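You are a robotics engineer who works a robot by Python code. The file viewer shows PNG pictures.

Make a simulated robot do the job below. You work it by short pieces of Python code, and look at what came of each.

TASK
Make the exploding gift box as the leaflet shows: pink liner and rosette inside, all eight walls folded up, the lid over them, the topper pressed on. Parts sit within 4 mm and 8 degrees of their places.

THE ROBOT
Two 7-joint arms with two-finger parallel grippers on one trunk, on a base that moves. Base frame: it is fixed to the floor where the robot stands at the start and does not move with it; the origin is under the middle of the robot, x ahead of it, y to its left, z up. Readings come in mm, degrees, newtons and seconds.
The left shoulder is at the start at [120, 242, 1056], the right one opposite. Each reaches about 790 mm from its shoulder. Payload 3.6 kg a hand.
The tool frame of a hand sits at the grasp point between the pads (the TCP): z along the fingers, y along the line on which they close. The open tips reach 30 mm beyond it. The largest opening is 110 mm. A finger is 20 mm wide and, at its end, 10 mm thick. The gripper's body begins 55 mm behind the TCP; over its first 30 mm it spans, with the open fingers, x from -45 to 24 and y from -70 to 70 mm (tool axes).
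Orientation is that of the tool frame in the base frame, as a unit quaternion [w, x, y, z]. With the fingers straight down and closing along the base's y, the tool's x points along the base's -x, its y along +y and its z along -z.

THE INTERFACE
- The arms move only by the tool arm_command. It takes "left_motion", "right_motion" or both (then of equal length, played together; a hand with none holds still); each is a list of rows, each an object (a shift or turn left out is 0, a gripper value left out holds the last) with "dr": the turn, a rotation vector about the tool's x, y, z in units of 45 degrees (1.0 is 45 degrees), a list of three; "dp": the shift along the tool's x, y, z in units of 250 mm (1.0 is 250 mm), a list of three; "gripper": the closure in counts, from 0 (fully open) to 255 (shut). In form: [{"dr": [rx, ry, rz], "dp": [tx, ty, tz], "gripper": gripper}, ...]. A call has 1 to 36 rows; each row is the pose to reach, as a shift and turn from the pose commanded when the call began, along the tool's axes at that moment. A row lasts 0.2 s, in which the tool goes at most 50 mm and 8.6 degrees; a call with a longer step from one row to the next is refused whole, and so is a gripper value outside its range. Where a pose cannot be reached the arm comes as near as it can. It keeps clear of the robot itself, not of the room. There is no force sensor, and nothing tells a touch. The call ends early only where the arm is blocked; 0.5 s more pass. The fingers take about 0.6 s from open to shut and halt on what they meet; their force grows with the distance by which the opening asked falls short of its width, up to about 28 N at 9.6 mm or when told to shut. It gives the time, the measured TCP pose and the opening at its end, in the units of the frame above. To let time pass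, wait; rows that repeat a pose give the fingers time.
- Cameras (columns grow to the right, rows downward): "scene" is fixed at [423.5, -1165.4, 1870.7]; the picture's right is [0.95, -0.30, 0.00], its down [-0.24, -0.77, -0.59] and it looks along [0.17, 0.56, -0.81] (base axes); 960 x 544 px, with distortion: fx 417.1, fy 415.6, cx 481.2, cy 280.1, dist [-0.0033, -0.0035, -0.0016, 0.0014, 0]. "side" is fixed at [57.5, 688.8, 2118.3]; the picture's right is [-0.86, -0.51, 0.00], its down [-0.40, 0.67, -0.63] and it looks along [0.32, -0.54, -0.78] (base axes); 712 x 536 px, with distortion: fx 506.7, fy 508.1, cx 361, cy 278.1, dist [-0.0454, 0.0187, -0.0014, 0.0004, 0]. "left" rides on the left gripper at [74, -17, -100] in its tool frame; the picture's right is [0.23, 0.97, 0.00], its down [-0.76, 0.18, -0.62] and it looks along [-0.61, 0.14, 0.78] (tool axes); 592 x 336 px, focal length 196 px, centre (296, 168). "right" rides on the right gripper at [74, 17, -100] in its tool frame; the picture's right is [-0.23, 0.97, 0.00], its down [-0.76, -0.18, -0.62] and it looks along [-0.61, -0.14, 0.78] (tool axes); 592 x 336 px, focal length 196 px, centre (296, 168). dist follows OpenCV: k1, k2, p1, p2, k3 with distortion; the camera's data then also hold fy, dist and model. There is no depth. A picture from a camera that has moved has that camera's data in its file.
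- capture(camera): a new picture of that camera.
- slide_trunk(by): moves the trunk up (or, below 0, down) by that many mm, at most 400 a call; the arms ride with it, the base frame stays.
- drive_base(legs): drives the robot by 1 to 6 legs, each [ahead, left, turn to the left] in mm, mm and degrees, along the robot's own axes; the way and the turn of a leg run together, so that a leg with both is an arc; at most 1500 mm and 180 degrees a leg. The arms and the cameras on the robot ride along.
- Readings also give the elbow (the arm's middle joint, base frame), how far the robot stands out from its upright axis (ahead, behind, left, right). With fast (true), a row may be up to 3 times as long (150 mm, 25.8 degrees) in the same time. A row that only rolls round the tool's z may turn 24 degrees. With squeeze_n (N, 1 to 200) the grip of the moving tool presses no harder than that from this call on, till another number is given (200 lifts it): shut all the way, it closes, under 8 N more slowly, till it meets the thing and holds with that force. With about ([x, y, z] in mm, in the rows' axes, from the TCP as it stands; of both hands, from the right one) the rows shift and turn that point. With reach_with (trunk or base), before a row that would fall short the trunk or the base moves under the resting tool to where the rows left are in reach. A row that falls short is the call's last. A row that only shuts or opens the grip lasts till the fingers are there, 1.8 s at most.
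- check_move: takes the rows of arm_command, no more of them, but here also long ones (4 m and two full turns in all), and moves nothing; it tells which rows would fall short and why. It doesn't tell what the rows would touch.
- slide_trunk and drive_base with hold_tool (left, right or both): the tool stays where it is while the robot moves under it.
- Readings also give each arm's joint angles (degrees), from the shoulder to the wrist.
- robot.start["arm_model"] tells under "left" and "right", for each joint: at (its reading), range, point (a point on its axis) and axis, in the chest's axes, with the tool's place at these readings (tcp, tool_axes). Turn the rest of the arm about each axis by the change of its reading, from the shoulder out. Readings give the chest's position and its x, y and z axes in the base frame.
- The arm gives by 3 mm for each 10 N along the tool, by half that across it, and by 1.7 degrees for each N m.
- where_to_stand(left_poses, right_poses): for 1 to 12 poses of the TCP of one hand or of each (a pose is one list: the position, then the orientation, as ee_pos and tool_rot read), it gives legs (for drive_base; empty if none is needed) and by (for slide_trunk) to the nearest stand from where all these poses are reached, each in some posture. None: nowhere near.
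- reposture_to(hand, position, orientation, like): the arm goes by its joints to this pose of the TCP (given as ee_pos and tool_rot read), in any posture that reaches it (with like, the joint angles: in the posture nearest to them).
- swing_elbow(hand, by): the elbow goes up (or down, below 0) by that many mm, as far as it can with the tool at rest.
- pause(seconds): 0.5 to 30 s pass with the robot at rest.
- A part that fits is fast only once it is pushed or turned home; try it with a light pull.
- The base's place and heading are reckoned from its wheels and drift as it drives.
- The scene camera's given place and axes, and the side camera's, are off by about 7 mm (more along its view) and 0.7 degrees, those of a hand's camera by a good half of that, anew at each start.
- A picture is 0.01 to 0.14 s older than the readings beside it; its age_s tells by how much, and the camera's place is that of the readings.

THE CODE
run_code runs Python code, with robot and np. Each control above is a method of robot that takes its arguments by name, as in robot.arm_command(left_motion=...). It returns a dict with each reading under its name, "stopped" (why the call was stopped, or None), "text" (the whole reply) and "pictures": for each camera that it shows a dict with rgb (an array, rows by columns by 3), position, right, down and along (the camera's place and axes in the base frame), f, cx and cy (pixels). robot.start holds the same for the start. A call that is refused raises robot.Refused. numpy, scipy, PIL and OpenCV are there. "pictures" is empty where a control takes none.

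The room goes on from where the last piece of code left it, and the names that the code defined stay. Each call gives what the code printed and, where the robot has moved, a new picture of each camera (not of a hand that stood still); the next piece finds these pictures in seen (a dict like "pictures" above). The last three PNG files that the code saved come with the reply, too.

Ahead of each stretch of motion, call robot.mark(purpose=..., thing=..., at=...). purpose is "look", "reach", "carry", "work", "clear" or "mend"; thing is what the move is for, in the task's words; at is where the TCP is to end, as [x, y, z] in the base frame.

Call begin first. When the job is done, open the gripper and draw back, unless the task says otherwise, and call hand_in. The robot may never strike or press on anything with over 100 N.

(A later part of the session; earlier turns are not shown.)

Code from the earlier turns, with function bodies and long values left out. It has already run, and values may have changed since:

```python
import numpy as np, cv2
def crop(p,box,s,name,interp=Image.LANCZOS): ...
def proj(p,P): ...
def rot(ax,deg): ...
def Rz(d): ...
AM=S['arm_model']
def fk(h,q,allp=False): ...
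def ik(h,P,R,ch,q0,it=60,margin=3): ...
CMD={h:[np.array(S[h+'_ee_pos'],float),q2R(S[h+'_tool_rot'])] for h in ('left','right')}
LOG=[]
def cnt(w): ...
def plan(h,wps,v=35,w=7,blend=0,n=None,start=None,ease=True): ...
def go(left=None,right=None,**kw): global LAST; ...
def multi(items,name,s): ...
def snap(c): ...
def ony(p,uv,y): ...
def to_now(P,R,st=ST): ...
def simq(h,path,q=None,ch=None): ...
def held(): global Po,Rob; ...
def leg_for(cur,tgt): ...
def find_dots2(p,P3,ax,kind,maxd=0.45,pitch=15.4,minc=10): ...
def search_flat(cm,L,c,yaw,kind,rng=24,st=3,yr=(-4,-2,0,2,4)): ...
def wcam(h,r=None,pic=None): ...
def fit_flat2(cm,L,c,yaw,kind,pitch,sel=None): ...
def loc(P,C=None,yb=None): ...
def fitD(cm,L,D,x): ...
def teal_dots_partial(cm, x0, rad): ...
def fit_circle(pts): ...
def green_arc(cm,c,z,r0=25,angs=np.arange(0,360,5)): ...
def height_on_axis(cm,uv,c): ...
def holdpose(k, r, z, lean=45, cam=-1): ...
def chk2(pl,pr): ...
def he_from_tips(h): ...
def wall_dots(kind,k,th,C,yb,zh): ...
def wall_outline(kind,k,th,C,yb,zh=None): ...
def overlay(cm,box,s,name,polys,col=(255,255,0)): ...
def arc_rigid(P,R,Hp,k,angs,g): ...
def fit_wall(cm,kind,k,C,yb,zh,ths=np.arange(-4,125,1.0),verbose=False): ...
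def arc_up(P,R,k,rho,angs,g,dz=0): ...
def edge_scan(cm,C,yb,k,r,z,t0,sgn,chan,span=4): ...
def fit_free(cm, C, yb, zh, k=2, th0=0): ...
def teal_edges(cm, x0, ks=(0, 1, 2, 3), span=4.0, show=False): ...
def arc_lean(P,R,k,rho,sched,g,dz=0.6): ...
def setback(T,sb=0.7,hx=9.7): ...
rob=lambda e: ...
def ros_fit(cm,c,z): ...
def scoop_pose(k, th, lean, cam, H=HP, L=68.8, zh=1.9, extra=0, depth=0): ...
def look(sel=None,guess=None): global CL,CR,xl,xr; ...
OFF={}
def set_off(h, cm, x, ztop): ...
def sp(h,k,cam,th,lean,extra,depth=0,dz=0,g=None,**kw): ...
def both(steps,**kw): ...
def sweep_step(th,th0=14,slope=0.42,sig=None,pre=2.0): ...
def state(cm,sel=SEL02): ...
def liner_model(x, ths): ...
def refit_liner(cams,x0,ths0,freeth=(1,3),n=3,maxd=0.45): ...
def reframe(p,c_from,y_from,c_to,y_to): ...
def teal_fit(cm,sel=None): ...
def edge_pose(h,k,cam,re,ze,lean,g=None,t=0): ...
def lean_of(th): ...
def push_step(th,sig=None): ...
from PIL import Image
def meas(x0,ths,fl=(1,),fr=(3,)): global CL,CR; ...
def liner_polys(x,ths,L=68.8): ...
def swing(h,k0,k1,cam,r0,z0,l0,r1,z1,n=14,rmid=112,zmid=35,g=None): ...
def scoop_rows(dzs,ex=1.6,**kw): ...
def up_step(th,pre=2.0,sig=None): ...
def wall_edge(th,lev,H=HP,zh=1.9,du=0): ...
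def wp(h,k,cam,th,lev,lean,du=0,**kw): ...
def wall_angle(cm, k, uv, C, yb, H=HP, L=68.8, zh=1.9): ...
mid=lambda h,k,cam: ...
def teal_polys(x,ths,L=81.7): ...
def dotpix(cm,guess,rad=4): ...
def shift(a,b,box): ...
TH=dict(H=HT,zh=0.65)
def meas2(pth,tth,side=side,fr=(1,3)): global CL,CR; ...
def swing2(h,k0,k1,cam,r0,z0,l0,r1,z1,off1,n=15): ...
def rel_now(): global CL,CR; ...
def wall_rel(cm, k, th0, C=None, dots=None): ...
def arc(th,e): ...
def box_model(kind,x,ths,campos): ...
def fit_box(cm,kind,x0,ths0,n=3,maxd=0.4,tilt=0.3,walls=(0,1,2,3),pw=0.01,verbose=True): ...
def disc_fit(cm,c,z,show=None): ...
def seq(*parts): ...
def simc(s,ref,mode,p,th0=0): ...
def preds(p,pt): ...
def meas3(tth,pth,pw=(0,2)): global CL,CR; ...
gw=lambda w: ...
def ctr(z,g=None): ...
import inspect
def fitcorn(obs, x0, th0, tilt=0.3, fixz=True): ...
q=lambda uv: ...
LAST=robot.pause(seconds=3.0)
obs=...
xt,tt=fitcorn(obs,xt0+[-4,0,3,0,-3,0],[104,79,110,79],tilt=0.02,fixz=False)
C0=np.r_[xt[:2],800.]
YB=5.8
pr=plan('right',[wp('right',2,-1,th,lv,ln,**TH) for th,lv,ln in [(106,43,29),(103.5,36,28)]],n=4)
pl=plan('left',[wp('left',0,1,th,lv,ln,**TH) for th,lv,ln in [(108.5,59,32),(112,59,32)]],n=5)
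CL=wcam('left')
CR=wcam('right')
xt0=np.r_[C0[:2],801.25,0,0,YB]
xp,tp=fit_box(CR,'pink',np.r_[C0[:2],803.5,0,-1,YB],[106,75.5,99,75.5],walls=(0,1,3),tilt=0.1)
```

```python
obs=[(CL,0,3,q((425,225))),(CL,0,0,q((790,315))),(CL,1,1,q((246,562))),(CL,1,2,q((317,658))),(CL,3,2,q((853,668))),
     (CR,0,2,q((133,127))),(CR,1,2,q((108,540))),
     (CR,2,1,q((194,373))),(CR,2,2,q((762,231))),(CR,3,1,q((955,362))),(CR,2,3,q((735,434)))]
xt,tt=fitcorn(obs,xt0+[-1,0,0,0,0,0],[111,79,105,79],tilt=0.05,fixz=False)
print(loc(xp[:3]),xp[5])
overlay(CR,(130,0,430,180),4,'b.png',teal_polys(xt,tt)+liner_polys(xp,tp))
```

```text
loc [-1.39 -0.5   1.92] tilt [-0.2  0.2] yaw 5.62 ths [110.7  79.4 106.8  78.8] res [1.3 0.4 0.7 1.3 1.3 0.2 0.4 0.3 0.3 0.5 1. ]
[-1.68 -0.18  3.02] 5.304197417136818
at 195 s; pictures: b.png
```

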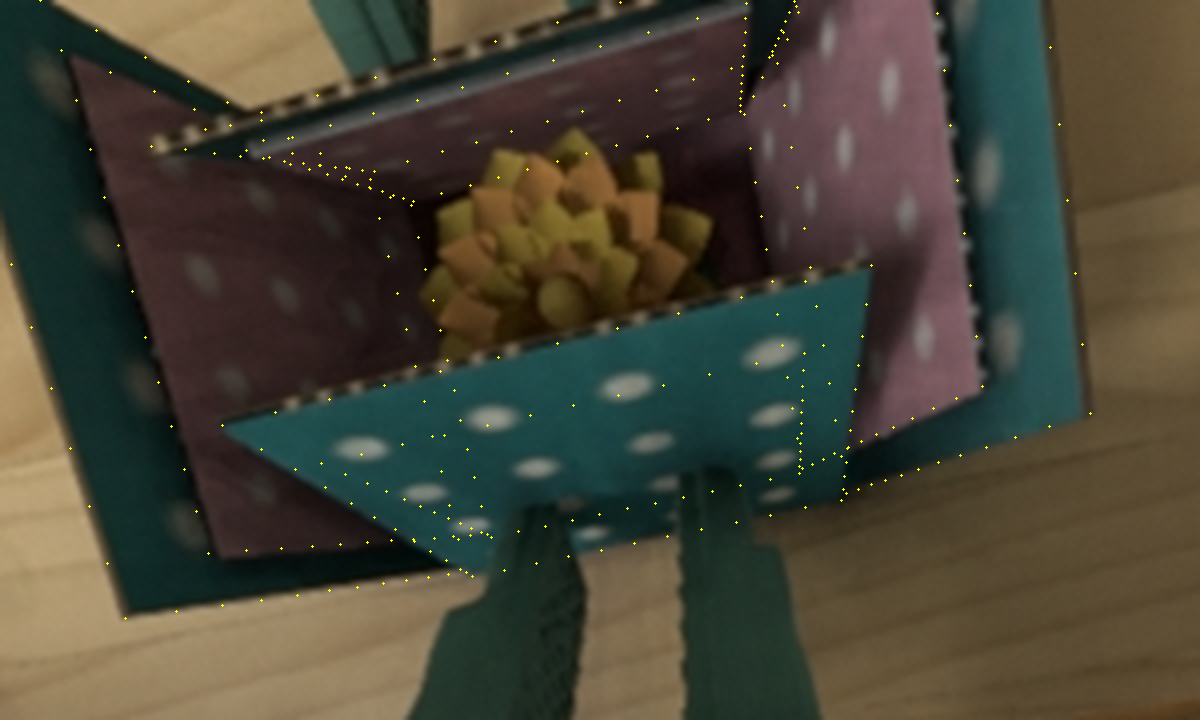

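```python
C0=np.r_[xt[:2],800.];YB=5.6
pl=plan('left',[wp('left',0,1,th,lv,ln,**TH) for th,lv,ln in [(102,60,31),(92,62,29),(82,68,26)]],n=5)
pr=plan('right',[wp('right',2,-1,th,lv,ln,**TH) for th,lv,ln in [(99,38,29),(88,39,31),(76,40,33)]],n=5)
print(chk2(pl,pr))
robot.mark(purpose="clear",thing="far and near teal walls",at=[float(x) for x in pl[-1][0]])
go(left=pl,right=pr)
CL=wcam('left');CR=wcam('right')
for cm in (CL,CR): print('tip',loc(cm['tcp']+30*cm['R'][:,2]))
xt0=np.r_[C0[:2],801.25,0,0,YB]
xp,tp=fit_box(CR,'pink',np.r_[C0[:2],802.5,0,0,YB],[88,76,84,76],walls=(0,1,3),tilt=0.3);print(loc(xp[:3]))
overlay(CL,(130,0,460,260),3.5,'a.png',teal_polys(xt0,[92,79,88,79]));overlay(CR,(130,0,460,260),3.5,'b.png',teal_polys(xt0,[92,79,88,79]))
```

```text
every row is in reach
left t 196.4 pos [ 769.8 -977.7  890.4] err [ 1.31 -1.54  0.98] rot err [-0.02  0.15 -0.07] w 19.6 q [102.2, 13.3, -81.0, 65.3, 149.4, -119.0, -50.3]
right t 196.4 pos [ 619.9 -990.9  859.5] err [1.65 0.92 0.01] rot err [ 0.26  0.1  -0.02] w 19.5 q [110.9, 35.1, -103.1, 137.8, -151.3, 82.2, 52.6]
tip [60.47 -1.35 63.48]
tip [-60.62   0.    34.64]
pink [ 694.81 -983.03  802.77    0.36    0.15    5.41] [88.  75.7 84.  76.7] n [0, 11, 0, 7] res 0.1
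[-0.33  0.81  2.77]
at 196 s; pictures: scene, right, left, side, a.png, b.png
```

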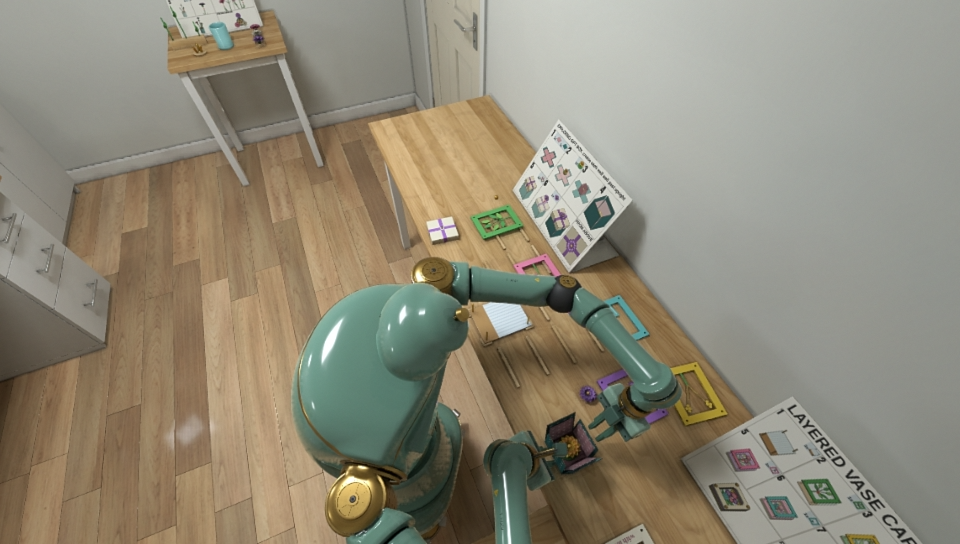

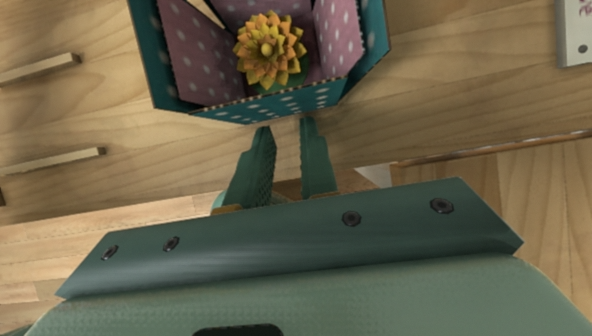

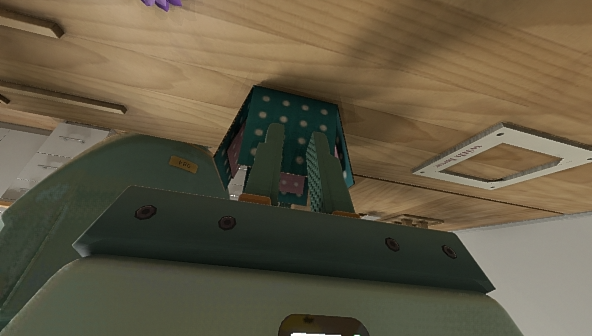

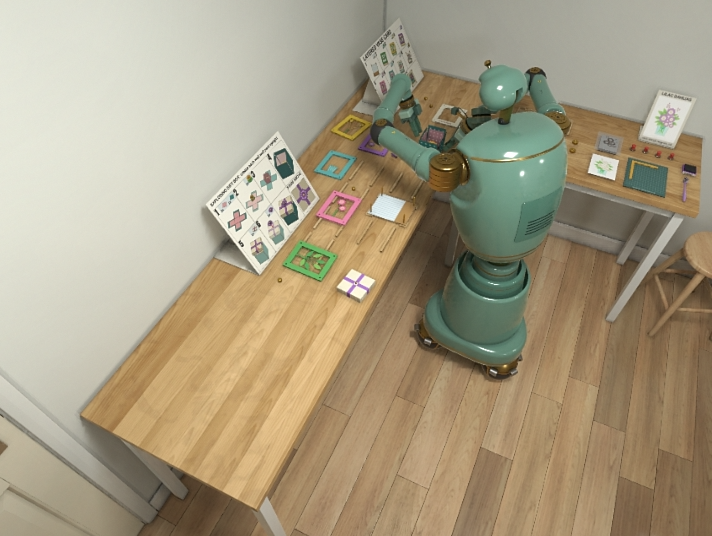

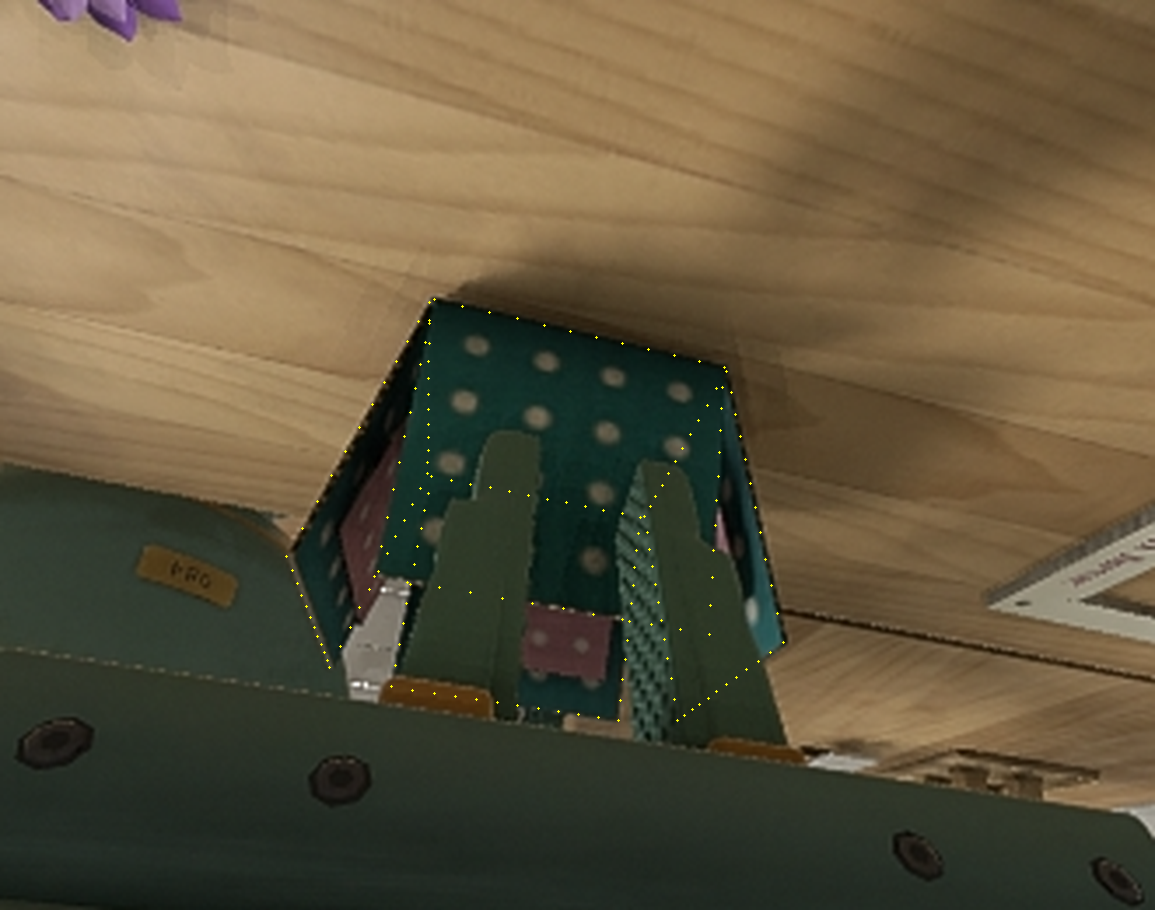

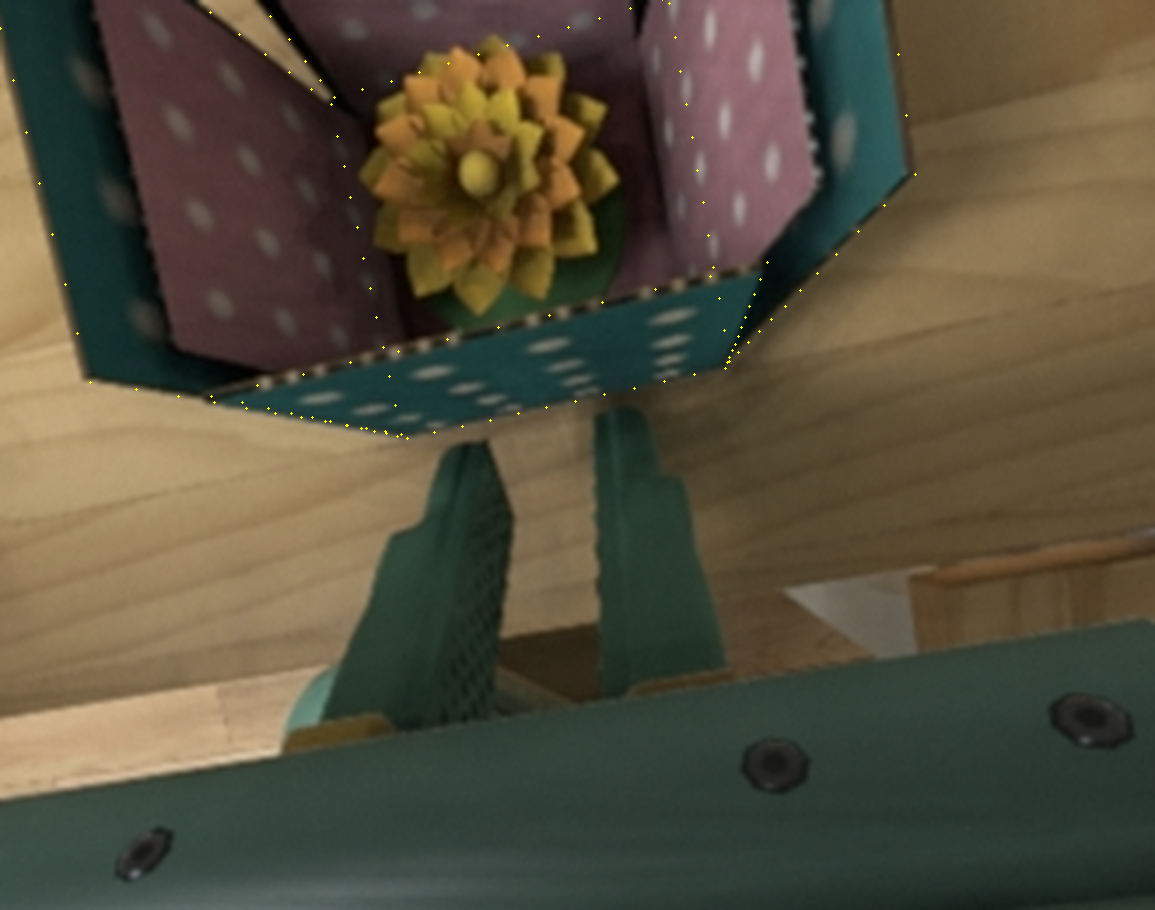

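```python
obs=[(CL,0,3,q((431,297))),(CL,0,0,q((725,368))),(CL,1,1,q((290,553))),(CL,1,2,q((332,667))),(CL,3,2,q((786,644))),(CL,0,2,q((380,574))),(CL,2,2,q((617,717))),
     (CR,1,2,q((83,377))),(CR,2,1,q((207,399))),(CR,2,2,q((761,265))),(CR,3,1,q((913,173))),(CR,2,3,q((727,368))),(CR,2,0,q((409,437)))]
xt,tt=fitcorn(obs,xt0,[92,79,88,79],tilt=1.0,fixz=True)
xtr,ttr=fit_box(CR,'teal',xt,tt);print(loc(xtr[:3]))
xtl,ttl=fit_box(CL,'teal',xt,tt);print(loc(xtl[:3]))
for z in (803.0,804,805):
    d=disc_fit(CR,xp[:2],z);print(z,d, None if d is None else loc(np.r_[d[0],z]))
import re
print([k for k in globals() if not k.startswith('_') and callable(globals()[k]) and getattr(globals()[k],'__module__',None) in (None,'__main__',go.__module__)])
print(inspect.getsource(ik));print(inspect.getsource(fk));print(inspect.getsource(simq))
```

```text
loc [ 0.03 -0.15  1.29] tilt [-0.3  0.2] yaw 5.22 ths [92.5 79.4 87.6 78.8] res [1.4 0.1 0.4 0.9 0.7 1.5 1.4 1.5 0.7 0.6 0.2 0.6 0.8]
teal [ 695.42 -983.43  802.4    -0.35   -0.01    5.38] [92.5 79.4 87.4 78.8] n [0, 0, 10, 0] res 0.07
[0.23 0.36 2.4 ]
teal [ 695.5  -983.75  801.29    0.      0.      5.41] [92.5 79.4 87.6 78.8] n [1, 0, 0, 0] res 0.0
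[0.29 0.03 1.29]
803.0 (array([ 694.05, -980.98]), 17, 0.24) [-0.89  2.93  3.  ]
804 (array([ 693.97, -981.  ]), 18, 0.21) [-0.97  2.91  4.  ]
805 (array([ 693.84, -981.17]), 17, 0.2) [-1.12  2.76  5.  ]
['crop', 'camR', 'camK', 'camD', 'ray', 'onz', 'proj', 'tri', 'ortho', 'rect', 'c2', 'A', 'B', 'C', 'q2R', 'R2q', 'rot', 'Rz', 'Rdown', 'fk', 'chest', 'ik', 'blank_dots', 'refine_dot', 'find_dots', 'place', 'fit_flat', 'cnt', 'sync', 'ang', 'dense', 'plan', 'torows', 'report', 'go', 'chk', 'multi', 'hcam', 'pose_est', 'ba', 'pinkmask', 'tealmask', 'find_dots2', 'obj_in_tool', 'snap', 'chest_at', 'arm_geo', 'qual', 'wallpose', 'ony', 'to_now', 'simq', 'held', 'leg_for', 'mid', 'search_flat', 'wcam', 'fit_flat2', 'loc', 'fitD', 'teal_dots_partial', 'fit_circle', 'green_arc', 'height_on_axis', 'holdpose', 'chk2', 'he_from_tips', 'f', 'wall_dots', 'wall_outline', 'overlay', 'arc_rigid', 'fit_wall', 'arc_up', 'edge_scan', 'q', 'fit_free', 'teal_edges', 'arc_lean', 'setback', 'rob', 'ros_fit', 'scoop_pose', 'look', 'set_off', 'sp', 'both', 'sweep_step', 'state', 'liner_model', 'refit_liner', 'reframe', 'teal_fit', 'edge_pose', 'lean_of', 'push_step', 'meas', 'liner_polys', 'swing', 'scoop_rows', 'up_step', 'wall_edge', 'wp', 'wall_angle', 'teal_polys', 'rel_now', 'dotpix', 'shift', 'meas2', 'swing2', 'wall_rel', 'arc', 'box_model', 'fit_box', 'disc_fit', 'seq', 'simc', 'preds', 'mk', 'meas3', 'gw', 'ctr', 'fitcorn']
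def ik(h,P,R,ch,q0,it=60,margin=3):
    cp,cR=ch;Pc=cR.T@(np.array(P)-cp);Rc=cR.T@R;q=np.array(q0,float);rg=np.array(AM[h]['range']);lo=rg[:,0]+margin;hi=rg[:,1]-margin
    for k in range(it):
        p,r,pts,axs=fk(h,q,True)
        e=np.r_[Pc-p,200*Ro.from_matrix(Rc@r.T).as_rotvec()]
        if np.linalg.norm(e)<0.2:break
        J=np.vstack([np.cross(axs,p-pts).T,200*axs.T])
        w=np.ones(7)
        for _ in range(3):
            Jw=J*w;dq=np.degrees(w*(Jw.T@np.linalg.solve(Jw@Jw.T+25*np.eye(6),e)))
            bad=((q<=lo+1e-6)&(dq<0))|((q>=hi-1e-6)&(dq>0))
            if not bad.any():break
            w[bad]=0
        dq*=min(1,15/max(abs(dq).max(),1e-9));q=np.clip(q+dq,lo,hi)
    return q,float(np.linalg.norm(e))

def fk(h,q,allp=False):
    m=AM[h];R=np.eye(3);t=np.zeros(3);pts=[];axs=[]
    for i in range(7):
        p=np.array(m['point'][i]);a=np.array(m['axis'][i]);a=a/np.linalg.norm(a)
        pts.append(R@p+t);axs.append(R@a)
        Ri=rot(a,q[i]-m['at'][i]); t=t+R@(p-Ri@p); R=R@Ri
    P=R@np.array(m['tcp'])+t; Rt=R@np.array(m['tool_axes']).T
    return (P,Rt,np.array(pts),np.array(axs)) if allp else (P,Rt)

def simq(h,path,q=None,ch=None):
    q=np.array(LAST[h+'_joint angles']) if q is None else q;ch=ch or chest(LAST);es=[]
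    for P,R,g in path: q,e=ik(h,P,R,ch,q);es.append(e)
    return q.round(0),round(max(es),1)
at 196 s; pictures: none, as the robot has not moved
```

```python
crop(CR,(215,0,335,110),9,'a.png')
cs=[[ (np.array([693.97,-981.0])+26.5*np.array([np.cos(t),np.sin(t)])).tolist()+[804] for t in np.radians(np.arange(0,360,30))]]
im=np.array(crop(CR,(215,0,335,110),9,'b.png'))
for c,col in (((693.97,-981.0),(255,255,0)),(tuple(xtr[:2]),(255,0,0))):
    P=np.array([[c[0]+26.5*np.cos(t),c[1]+26.5*np.sin(t),804] for t in np.radians(np.arange(0,360,5))]+[[c[0],c[1],z] for z in range(804,845,5)])
    for u in (proj(CR,P)-[215,0]+.5)*9-.5: cv2.circle(im,(int(round(u[0])),int(round(u[1]))),1,col,-1)
Image.fromarray(im).save('b.png')
print(loc(CR['position']))
```

```text
[-72.87 -20.87 174.21]
at 196 s; pictures: a.png, b.png
```

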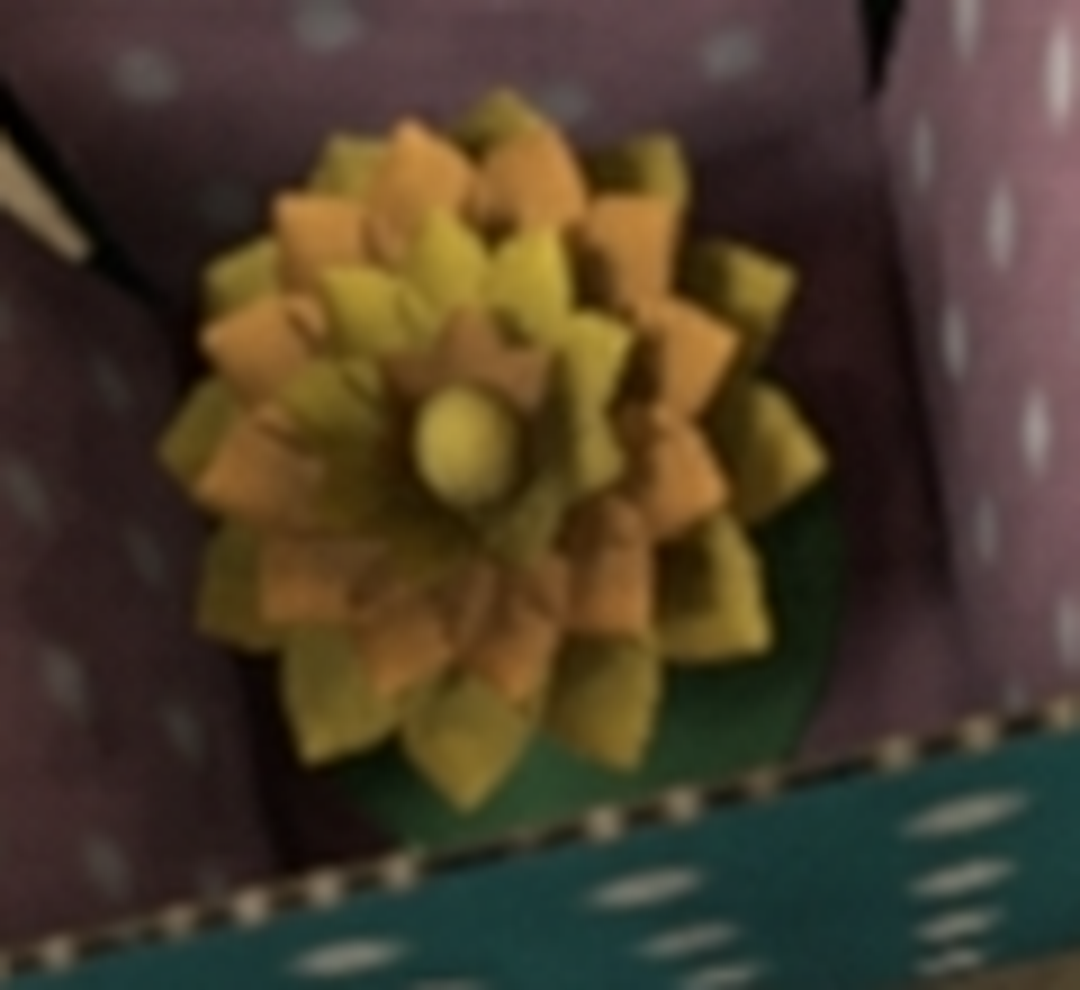

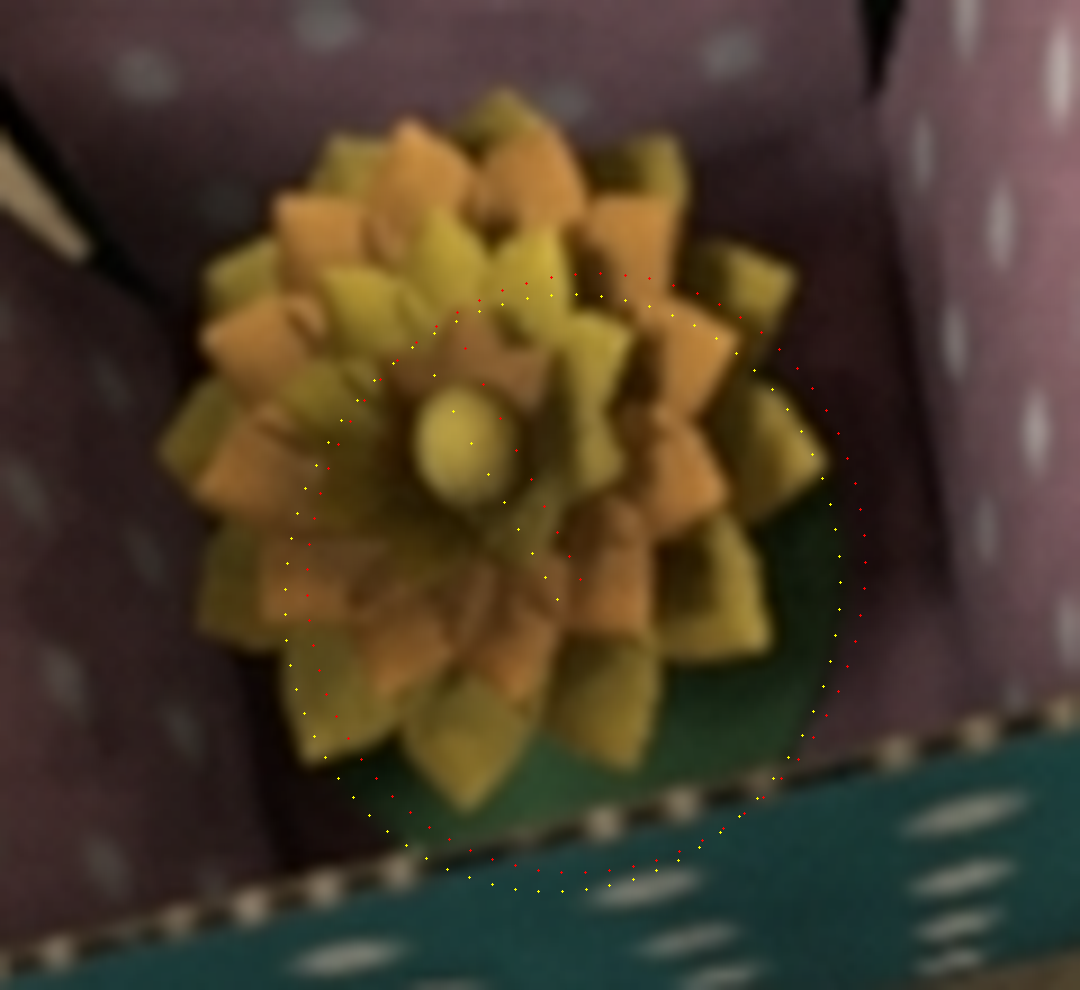

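```python
print(AM['right']['range'],AM['left']['range'])
print(len(LOG))
for i,r in enumerate(LOG[:40]):
    print(i,r['time'],'L',np.round(r['left_ee_pos']),r['left_width'],'R',np.round(r['right_ee_pos'],1),r['right_width'])
print(LAST['text'])
```

```text
[[-66.0, 170.0], [-23.0, 147.0], [-147.0, 147.0], [2.0, 144.0], [-164.0, 164.0], [-164.0, 164.0], [-172.0, 172.0]] [[-66.0, 170.0], [-23.0, 147.0], [-147.0, 147.0], [2.0, 144.0], [-164.0, 164.0], [-164.0, 164.0], [-172.0, 172.0]]
94
0 2.7 L [544. 398. 909.] 84.1 R [ 404.5  -76.8 1070.7] 109.8
1 4.4 L [544. 404. 841.] 75.5 R [ 404.7  -76.8 1070.6] 109.8
2 5.5 L [542. 402. 830.] 72.3 R [ 404.1  -77.7 1070.2] 109.8
3 6.3 L [543. 402. 830.] 65.7 R [ 404.5  -77.6 1070.4] 109.8
4 8.5 L [544. 404. 852.] 65.6 R [ 405.1  -76.5 1070.5] 109.8
5 12.7 L [456.  13. 938.] 0.2 R [ 544.7 -237.5  952.6] 109.8
6 15.8 L [648. 351. 844.] 77.7 R [ 544.6 -237.4  952.8] 109.8
7 17.6 L [647. 352. 830.] 66.2 R [ 544.6 -237.4  952.6] 109.8
8 20.0 L [458. 300. 831.] 66.2 R [ 544.5 -237.3  952.8] 109.8
9 22.2 L [464. 300. 825.] 66.3 R [ 544.6 -237.4  952.7] 109.8
10 23.6 L [506. 275. 872.] 66.3 R [ 544.5 -237.3  952.8] 109.8
11 26.6 L [456.  11. 926.] 66.3 R [ 544.7 -237.4  952.6] 109.8
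12 36.2 L [ 664. -942.  927.] 66.3 R [  616.7 -1200.    953.8] 109.8
13 38.3 L [ 685. -935.  844.] 66.3 R [  616.8 -1200.2   953.5] 109.8
14 39.4 L [ 683. -938.  832.] 66.3 R [  616.7 -1200.3   953.6] 109.8
15 40.2 L [ 683. -939.  832.] 74.2 R [  616.7 -1200.2   953.5] 109.8
16 42.3 L [ 682. -938.  831.] 66.7 R [  616.8 -1200.3   953.6] 109.8
17 45.6 L [ 860. -749.  917.] 79.9 R [  616.8 -1200.3   953.5] 109.8
18 48.9 L [ 865. -773.  843.] 51.9 R [  616.8 -1200.2   953.5] 109.8
19 51.7 L [ 686. -985.  860.] 51.8 R [  616.9 -1200.2   953.5] 109.8
20 52.6 L [ 686. -987.  845.] 51.8 R [  616.7 -1200.1   953.8] 109.8
21 53.3 L [ 687. -986.  848.] 51.8 R [  616.7 -1200.2   953.6] 109.8
22 54.2 L [ 685. -986.  844.] 71.7 R [  616.8 -1200.4   953.5] 109.8
23 57.6 L [ 594. -992.  842.] 74.8 R [  695.2 -1086.7   841.8] 24.2
24 60.0 L [ 593. -991.  831.] 63.4 R [  693.4 -1086.4   830.5] 24.3
25 62.1 L [ 625. -990.  862.] 60.7 R [  693.2 -1086.6   830.5] 24.3
26 63.9 L [ 593. -990.  832.] 71.7 R [  693.1 -1086.7   830.6] 24.3
27 65.9 L [ 593. -991.  832.] 64.3 R [  693.1 -1086.6   830.6] 24.3
28 67.3 L [ 595. -993.  844.] 57.2 R [  693.1 -1086.6   830.5] 24.3
29 69.3 L [ 594. -991.  831.] 64.1 R [  693.  -1086.6   830.6] 24.2
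30 69.8 L [ 595. -991.  833.] 64.1 R [  692.9 -1086.3   830.5] 24.2
31 70.3 L [ 594. -989.  836.] 64.1 R [  692.9 -1086.3   830.5] 24.2
32 71.0 L [ 595. -989.  842.] 63.8 R [  693.  -1086.3   830.5] 24.2
33 71.7 L [ 596. -991.  846.] 63.7 R [  693.  -1086.3   830.5] 24.2
34 72.6 L [ 600. -989.  854.] 58.7 R [  693.1 -1086.6   830.5] 24.2
35 74.7 L [ 593. -991.  832.] 63.9 R [  693.1 -1086.7   830.5] 24.2
36 76.6 L [ 611. -990.  847.] 58.6 R [  693.1 -1086.8   830.5] 24.2
37 80.4 L [ 675. -870.  836.] 19.5 R [  693.7 -1098.    837.6] 24.2
38 81.6 L [ 677. -872.  831.] 19.5 R [  694.9 -1097.5   831.2] 21.4
39 83.1 L [ 676. -872.  841.] 19.5 R [  694.5 -1094.6   842.1] 21.3
time: 196.4
left_ee_pos: [769.8, -977.7, 890.4]
left_tool_rot: [0.011, 0.973, 0.047, -0.226]
left_width: 19.6
left_joint angles: [102.2, 13.3, -81.0, 65.3, 149.4, -119.0, -50.3]
left_elbow: [779.4, -691.6, 1037.0]
right_ee_pos: [619.9, -990.9, 859.5]
right_tool_rot: [-0.016, 0.958, 0.046, 0.283]
right_width: 19.5
right_joint angles: [110.9, 35.1, -103.1, 137.8, -151.3, 82.2, 52.6]
right_elbow: [408.0, -1261.8, 1071.1]
left joints allow a turn about the tool's z of: [150.0, -240.0]
right joints allow a turn about the tool's z of: [140.0, -290.0]
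trunk travel left (down, up): [-175.0, 588.0]
robot x, y, heading: [262.2, -722.1, -29.8]
stands out: [686.0, 308.0, 357.0, 464.0]
chest position: [350.3, -777.2, 1061.8]
chest axes: [[0.833, -0.4758, -0.2825], [0.496, 0.8683, 0.0002], [0.2451, -0.1403, 0.9593]]
at 196 s; pictures: none, as the robot has not moved
```

```python
C0=np.r_[xt[:2],800.];YB=5.35
def tippose(h,u,v,z,yaw,lean,g,off=True):
    # tool x (camera side) points along yaw in the box frame; lean>0: hand leans toward its camera side
    R=Rz(YB+yaw)@rot([0,1,0],lean)@np.diag([1.,-1,-1])
    return (C0+Rz(YB)@[u,v,z]-30*R[:,2]+(OFF[h] if off else 0),R,g)
print(np.round(tippose('left',60,0,63,0,26,0)[1]-CMD['left'][1],2))
g56=cnt(56.5)
wl=[tippose('left',58,0,86,8,21,cnt(26)),tippose('left',42,1,97,18,13,cnt(38)),tippose('left',10,2,97,33,3,g56),tippose('left',-2.3,1.9,86,37,0,g56),tippose('left',-2.3,1.9,58,37,0,g56)]
pl=plan('left',wl,v=28,w=7,blend=12)
pr=plan('right',[tippose('right',-72,0,32,0,-35,cnt(60)),tippose('right',-74,0,30,0,-35,cnt(110))],n=4)
print(len(pl),chk2(pl,pr),simq('left',pl),simq('right',pr))
for P,R,g in pl: print(loc(P+30*R[:,2]).round(1),round(110-g/255*110,1))
```

```text
[[ 0. -0. -0.]
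 [-0. -0.  0.]
 [ 0.  0.  0.]]
9 every row is in reach (array([ 116.,   11.,  -97.,   93.,  130., -101.,    5.]), 0.0) (array([ 109.,   36., -104.,  141., -157.,   84.,   55.]), 2.3)
[59.4  0.7 70.3] 22.1
[56.4  0.5 84.5] 26.4
[48.8  0.9 90.7] 32.5
[40.2  1.4 95.4] 38.6
[29.   1.7 95.7] 45.2
[17.5  2.1 95.7] 51.9
[ 4.6  2.4 91.4] 56.5
[-2.9  2.4 69.7] 56.5
[-2.9  2.4 56.8] 56.5
at 196 s; pictures: scene, side
```

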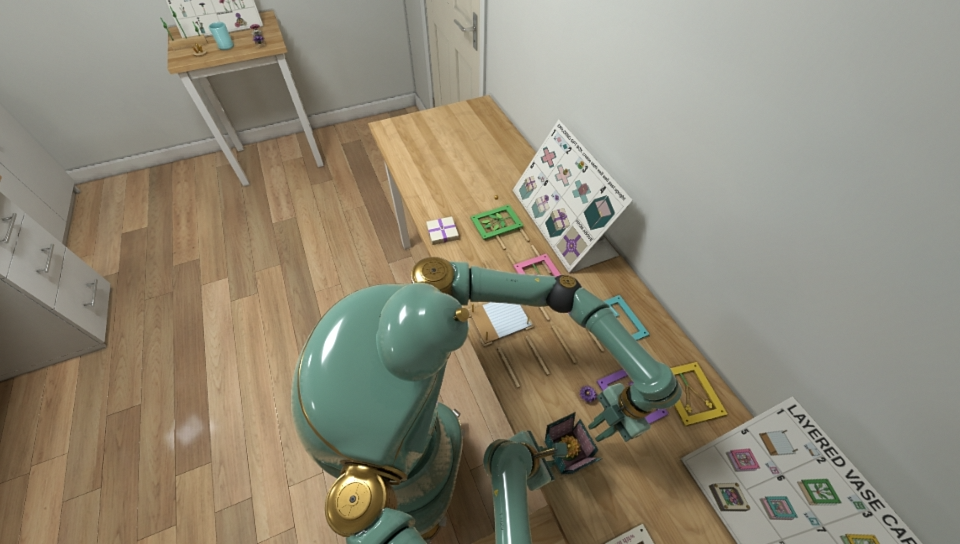

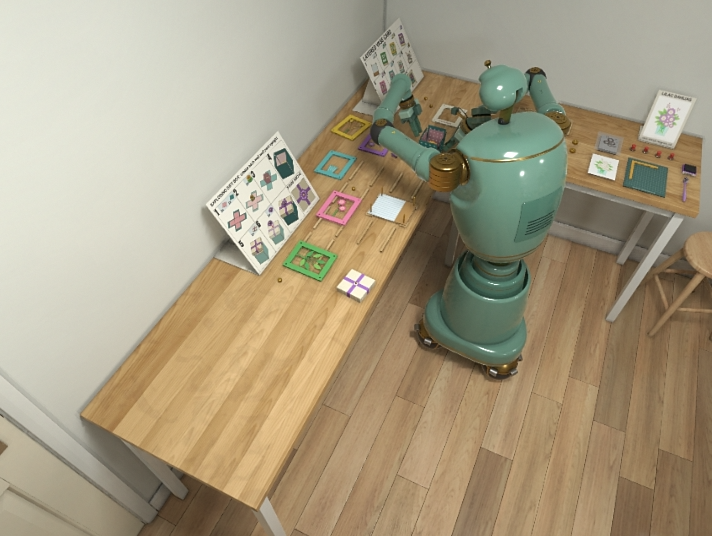

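```python
wl=[tippose('left',58,0,86,8,21,cnt(26)),tippose('left',42,1,98,18,13,cnt(38)),tippose('left',6,2,99,34,2,g56),tippose('left',-2.3,1.9,90,37,0,g56),tippose('left',-2.3,1.9,64,37,0,g56)]
pl=plan('left',wl,v=24,w=7,blend=10)
pr=plan('right',[tippose('right',-68,0,33,0,-34,cnt(60)),tippose('right',-72,0,30,0,-34,cnt(110))],n=4)
print(len(pl),chk2(pl,pr))
robot.mark(purpose="mend",thing="rosette (3 mm off centre)",at=[float(x) for x in pl[-1][0]])
go(left=pl,right=pr)
CL=wcam('left');CR=wcam('right')
for cm in (CL,CR): print('tip',loc(cm['tcp']+30*cm['R'][:,2]))
xt0=np.r_[C0[:2],801.25,0,0,YB]
xpl,tpl=fit_box(CL,'pink',xp,[88,75.7,84,76.7]);print(loc(xpl[:3]))
d=disc_fit(CL,[694,-981],804);print(d,None if d is None else loc(np.r_[d[0],804]))
overlay(CL,(160,40,440,250),4,'a.png',teal_polys(xt0,tt)+liner_polys(xpl,tpl))
```

```text
9 every row is in reach
left t 198.6 pos [ 693.2 -982.6  892.4] err [ 1.01 -0.73 -0.4 ] rot err [ 0.04 -0.11 -0.26] w 56.4 q [117.3, 10.3, -98.2, 92.6, 131.5, -100.5, 3.8]
right t 198.6 pos [ 607.  -991.4  855.3] err [0.43 1.33 0.13] rot err [-0.23 -0.01  0.1 ] w 109.8 q [110.3, 36.0, -104.6, 140.8, -155.7, 83.7, 54.8]
tip [-1.54  1.51 62.72]
tip [-72.61  -0.21  30.36]
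pink [ 695.22 -984.34  800.74   -0.16   -0.15    5.35] [88.  76.2 83.  76. ] n [0, 7, 8, 10] res 0.07
[-0.07 -0.38  0.74]
(array([ 695.06, -981.42]), 35, 0.18) [0.04 2.54 4.  ]
at 199 s; pictures: scene, right, left, side, a.png
```

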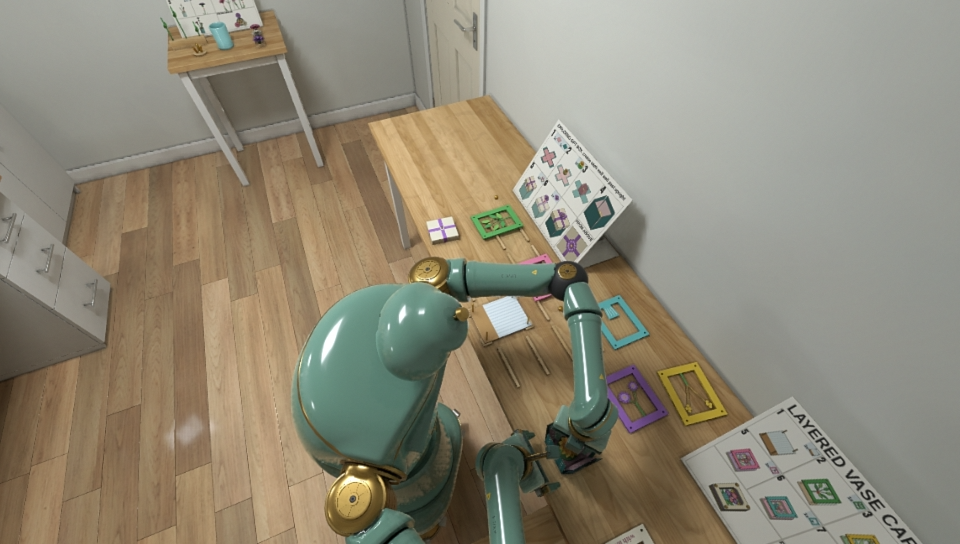

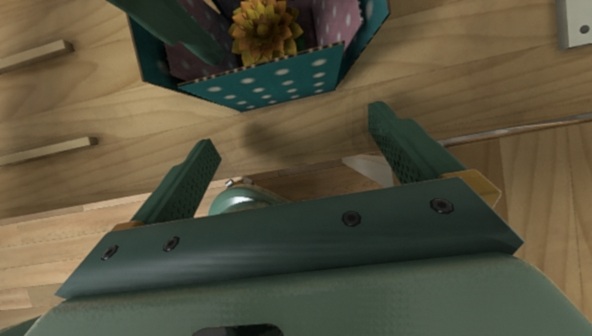

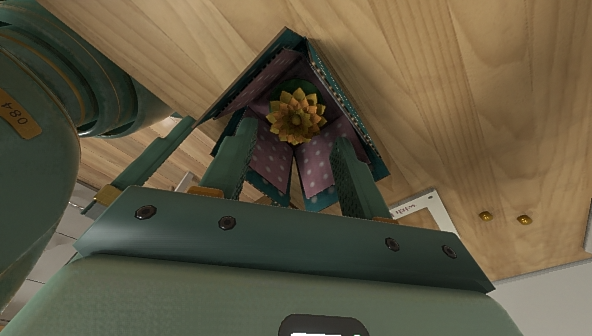

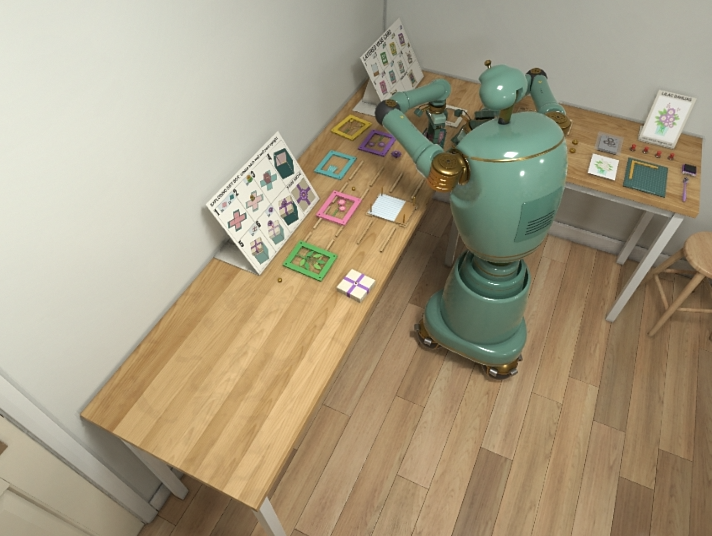

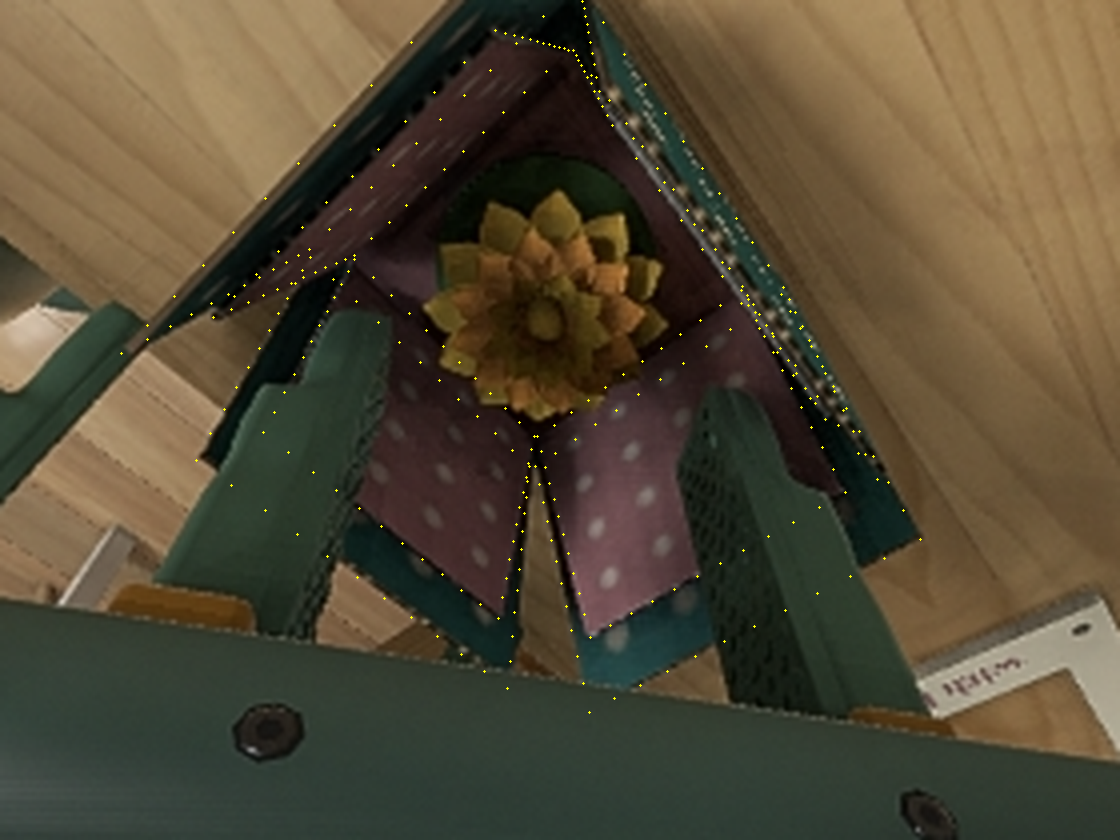

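```python
a_=np.array([-0.6,0.8]);p0=np.array([-2.3,1.9]);p1=p0-2.9*a_
g52=cnt(52.5)
T=lambda p,z,g:tippose('left',p[0],p[1],z,37,0,g)
pl=[T(p0,54,g56),T(p0,38,g56),T(p0,26,g56),T(p0,22.5,g56),T((p0+p1)/2,22.5,g52),T(p1,22.5,g52),T(p1,22.5,g52),T(p1,22.5,g52)]
robot.mark(purpose="mend",thing="rosette (nudge to the centre)",at=[float(x) for x in pl[-1][0]])
go(left=pl,squeeze_n=4)
CL=wcam('left');print('tip',loc(CL['tcp']+30*CL['R'][:,2]))
xpl,tpl=fit_box(CL,'pink',xpl,tpl);print(loc(xpl[:3]))
d=disc_fit(CL,xpl[:2],xpl[2]+1.5);print(d,None if d is None else loc(np.r_[d[0],804]))
overlay(CL,(160,0,440,230),4,'a.png',teal_polys(xt0,tt)+liner_polys(xpl,tpl))
```

```text
left t 200.3 pos [ 695.1 -983.6  852.4] err [0.96 0.42 1.1 ] rot err [ 0.26 -0.02  0.1 ] w 52.6 q [112.3, 9.7, -99.8, 92.0, 125.5, -97.5, 3.2]
tip [-0.77  0.62 22.58]
pink [ 695.2  -983.02  802.02   -0.07   -0.23    5.31] [88.  76.3 82.9 75.6] n [0, 7, 3, 3] res 0.07
[0.03 0.93 2.02]
(array([ 695.74, -981.83]), 36, 0.2) [0.67 2.06 4.  ]
at 200 s; pictures: scene, left, side, a.png
```

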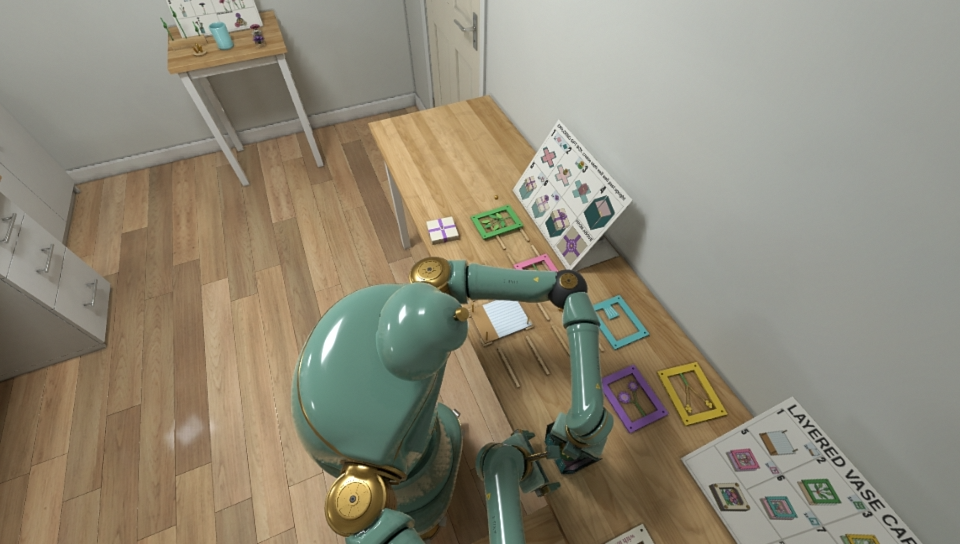

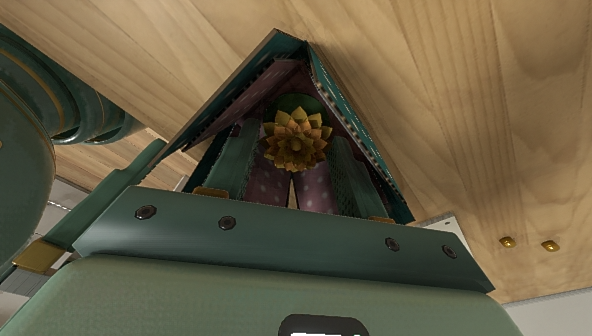

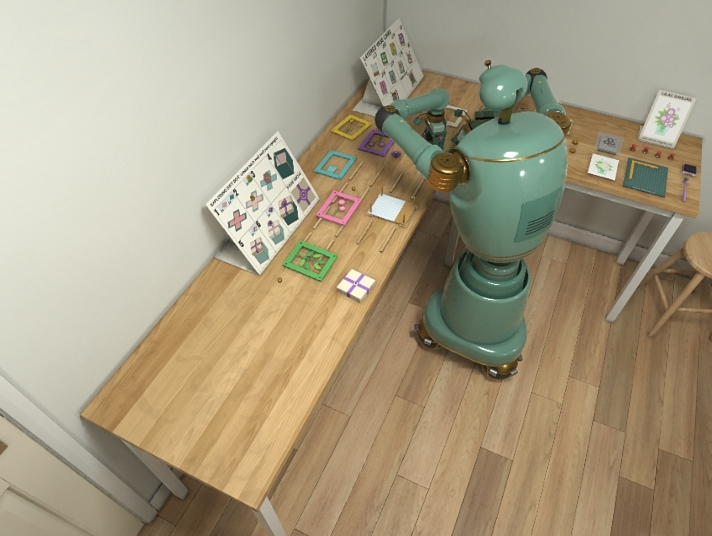

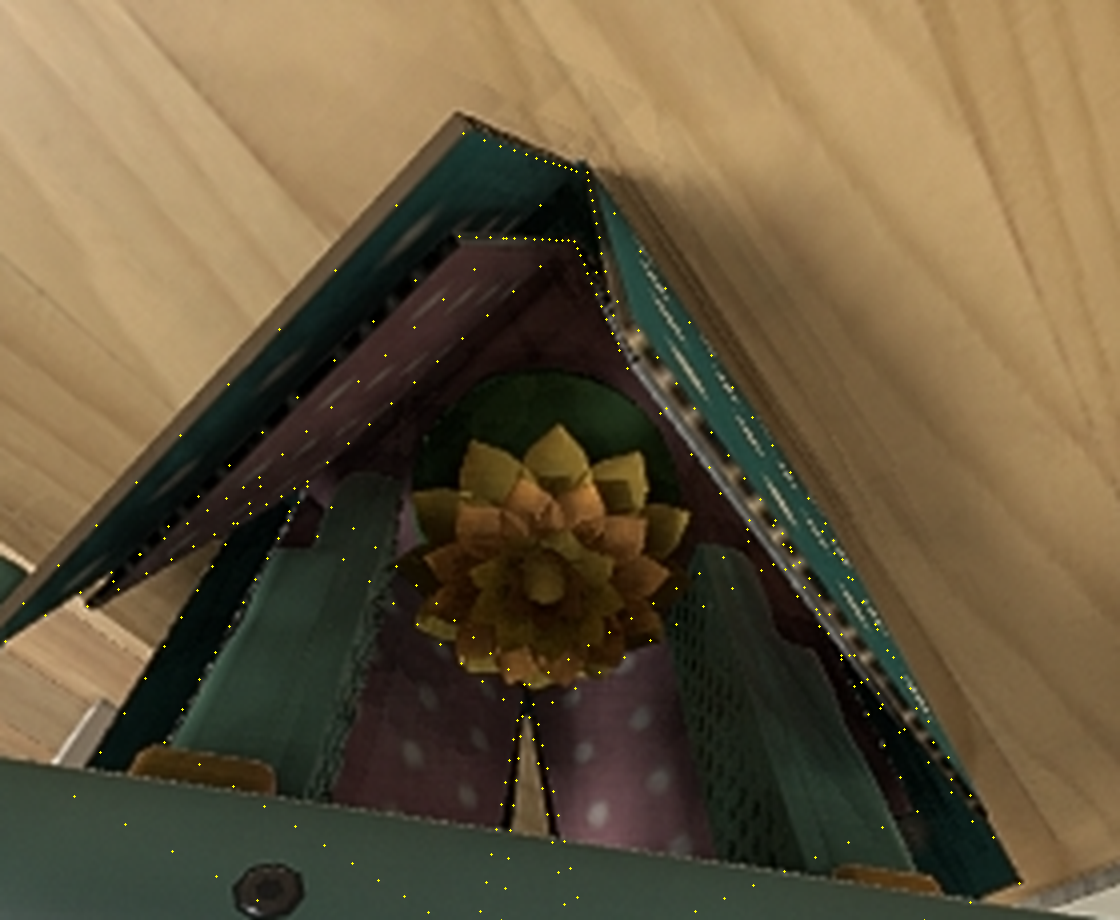

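```python
S=snap('scene');D=snap('side')
multi([(S,(415,205,470,255)),(D,(328,260,385,310))],'a.png',10)
multi([(S,(420,190,680,480)),(D,(270,100,470,320))],'b.png',3)
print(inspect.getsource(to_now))
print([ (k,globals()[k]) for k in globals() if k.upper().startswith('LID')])
```

```text
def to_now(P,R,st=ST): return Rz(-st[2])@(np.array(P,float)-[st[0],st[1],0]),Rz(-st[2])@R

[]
at 200 s; pictures: a.png, b.png
```

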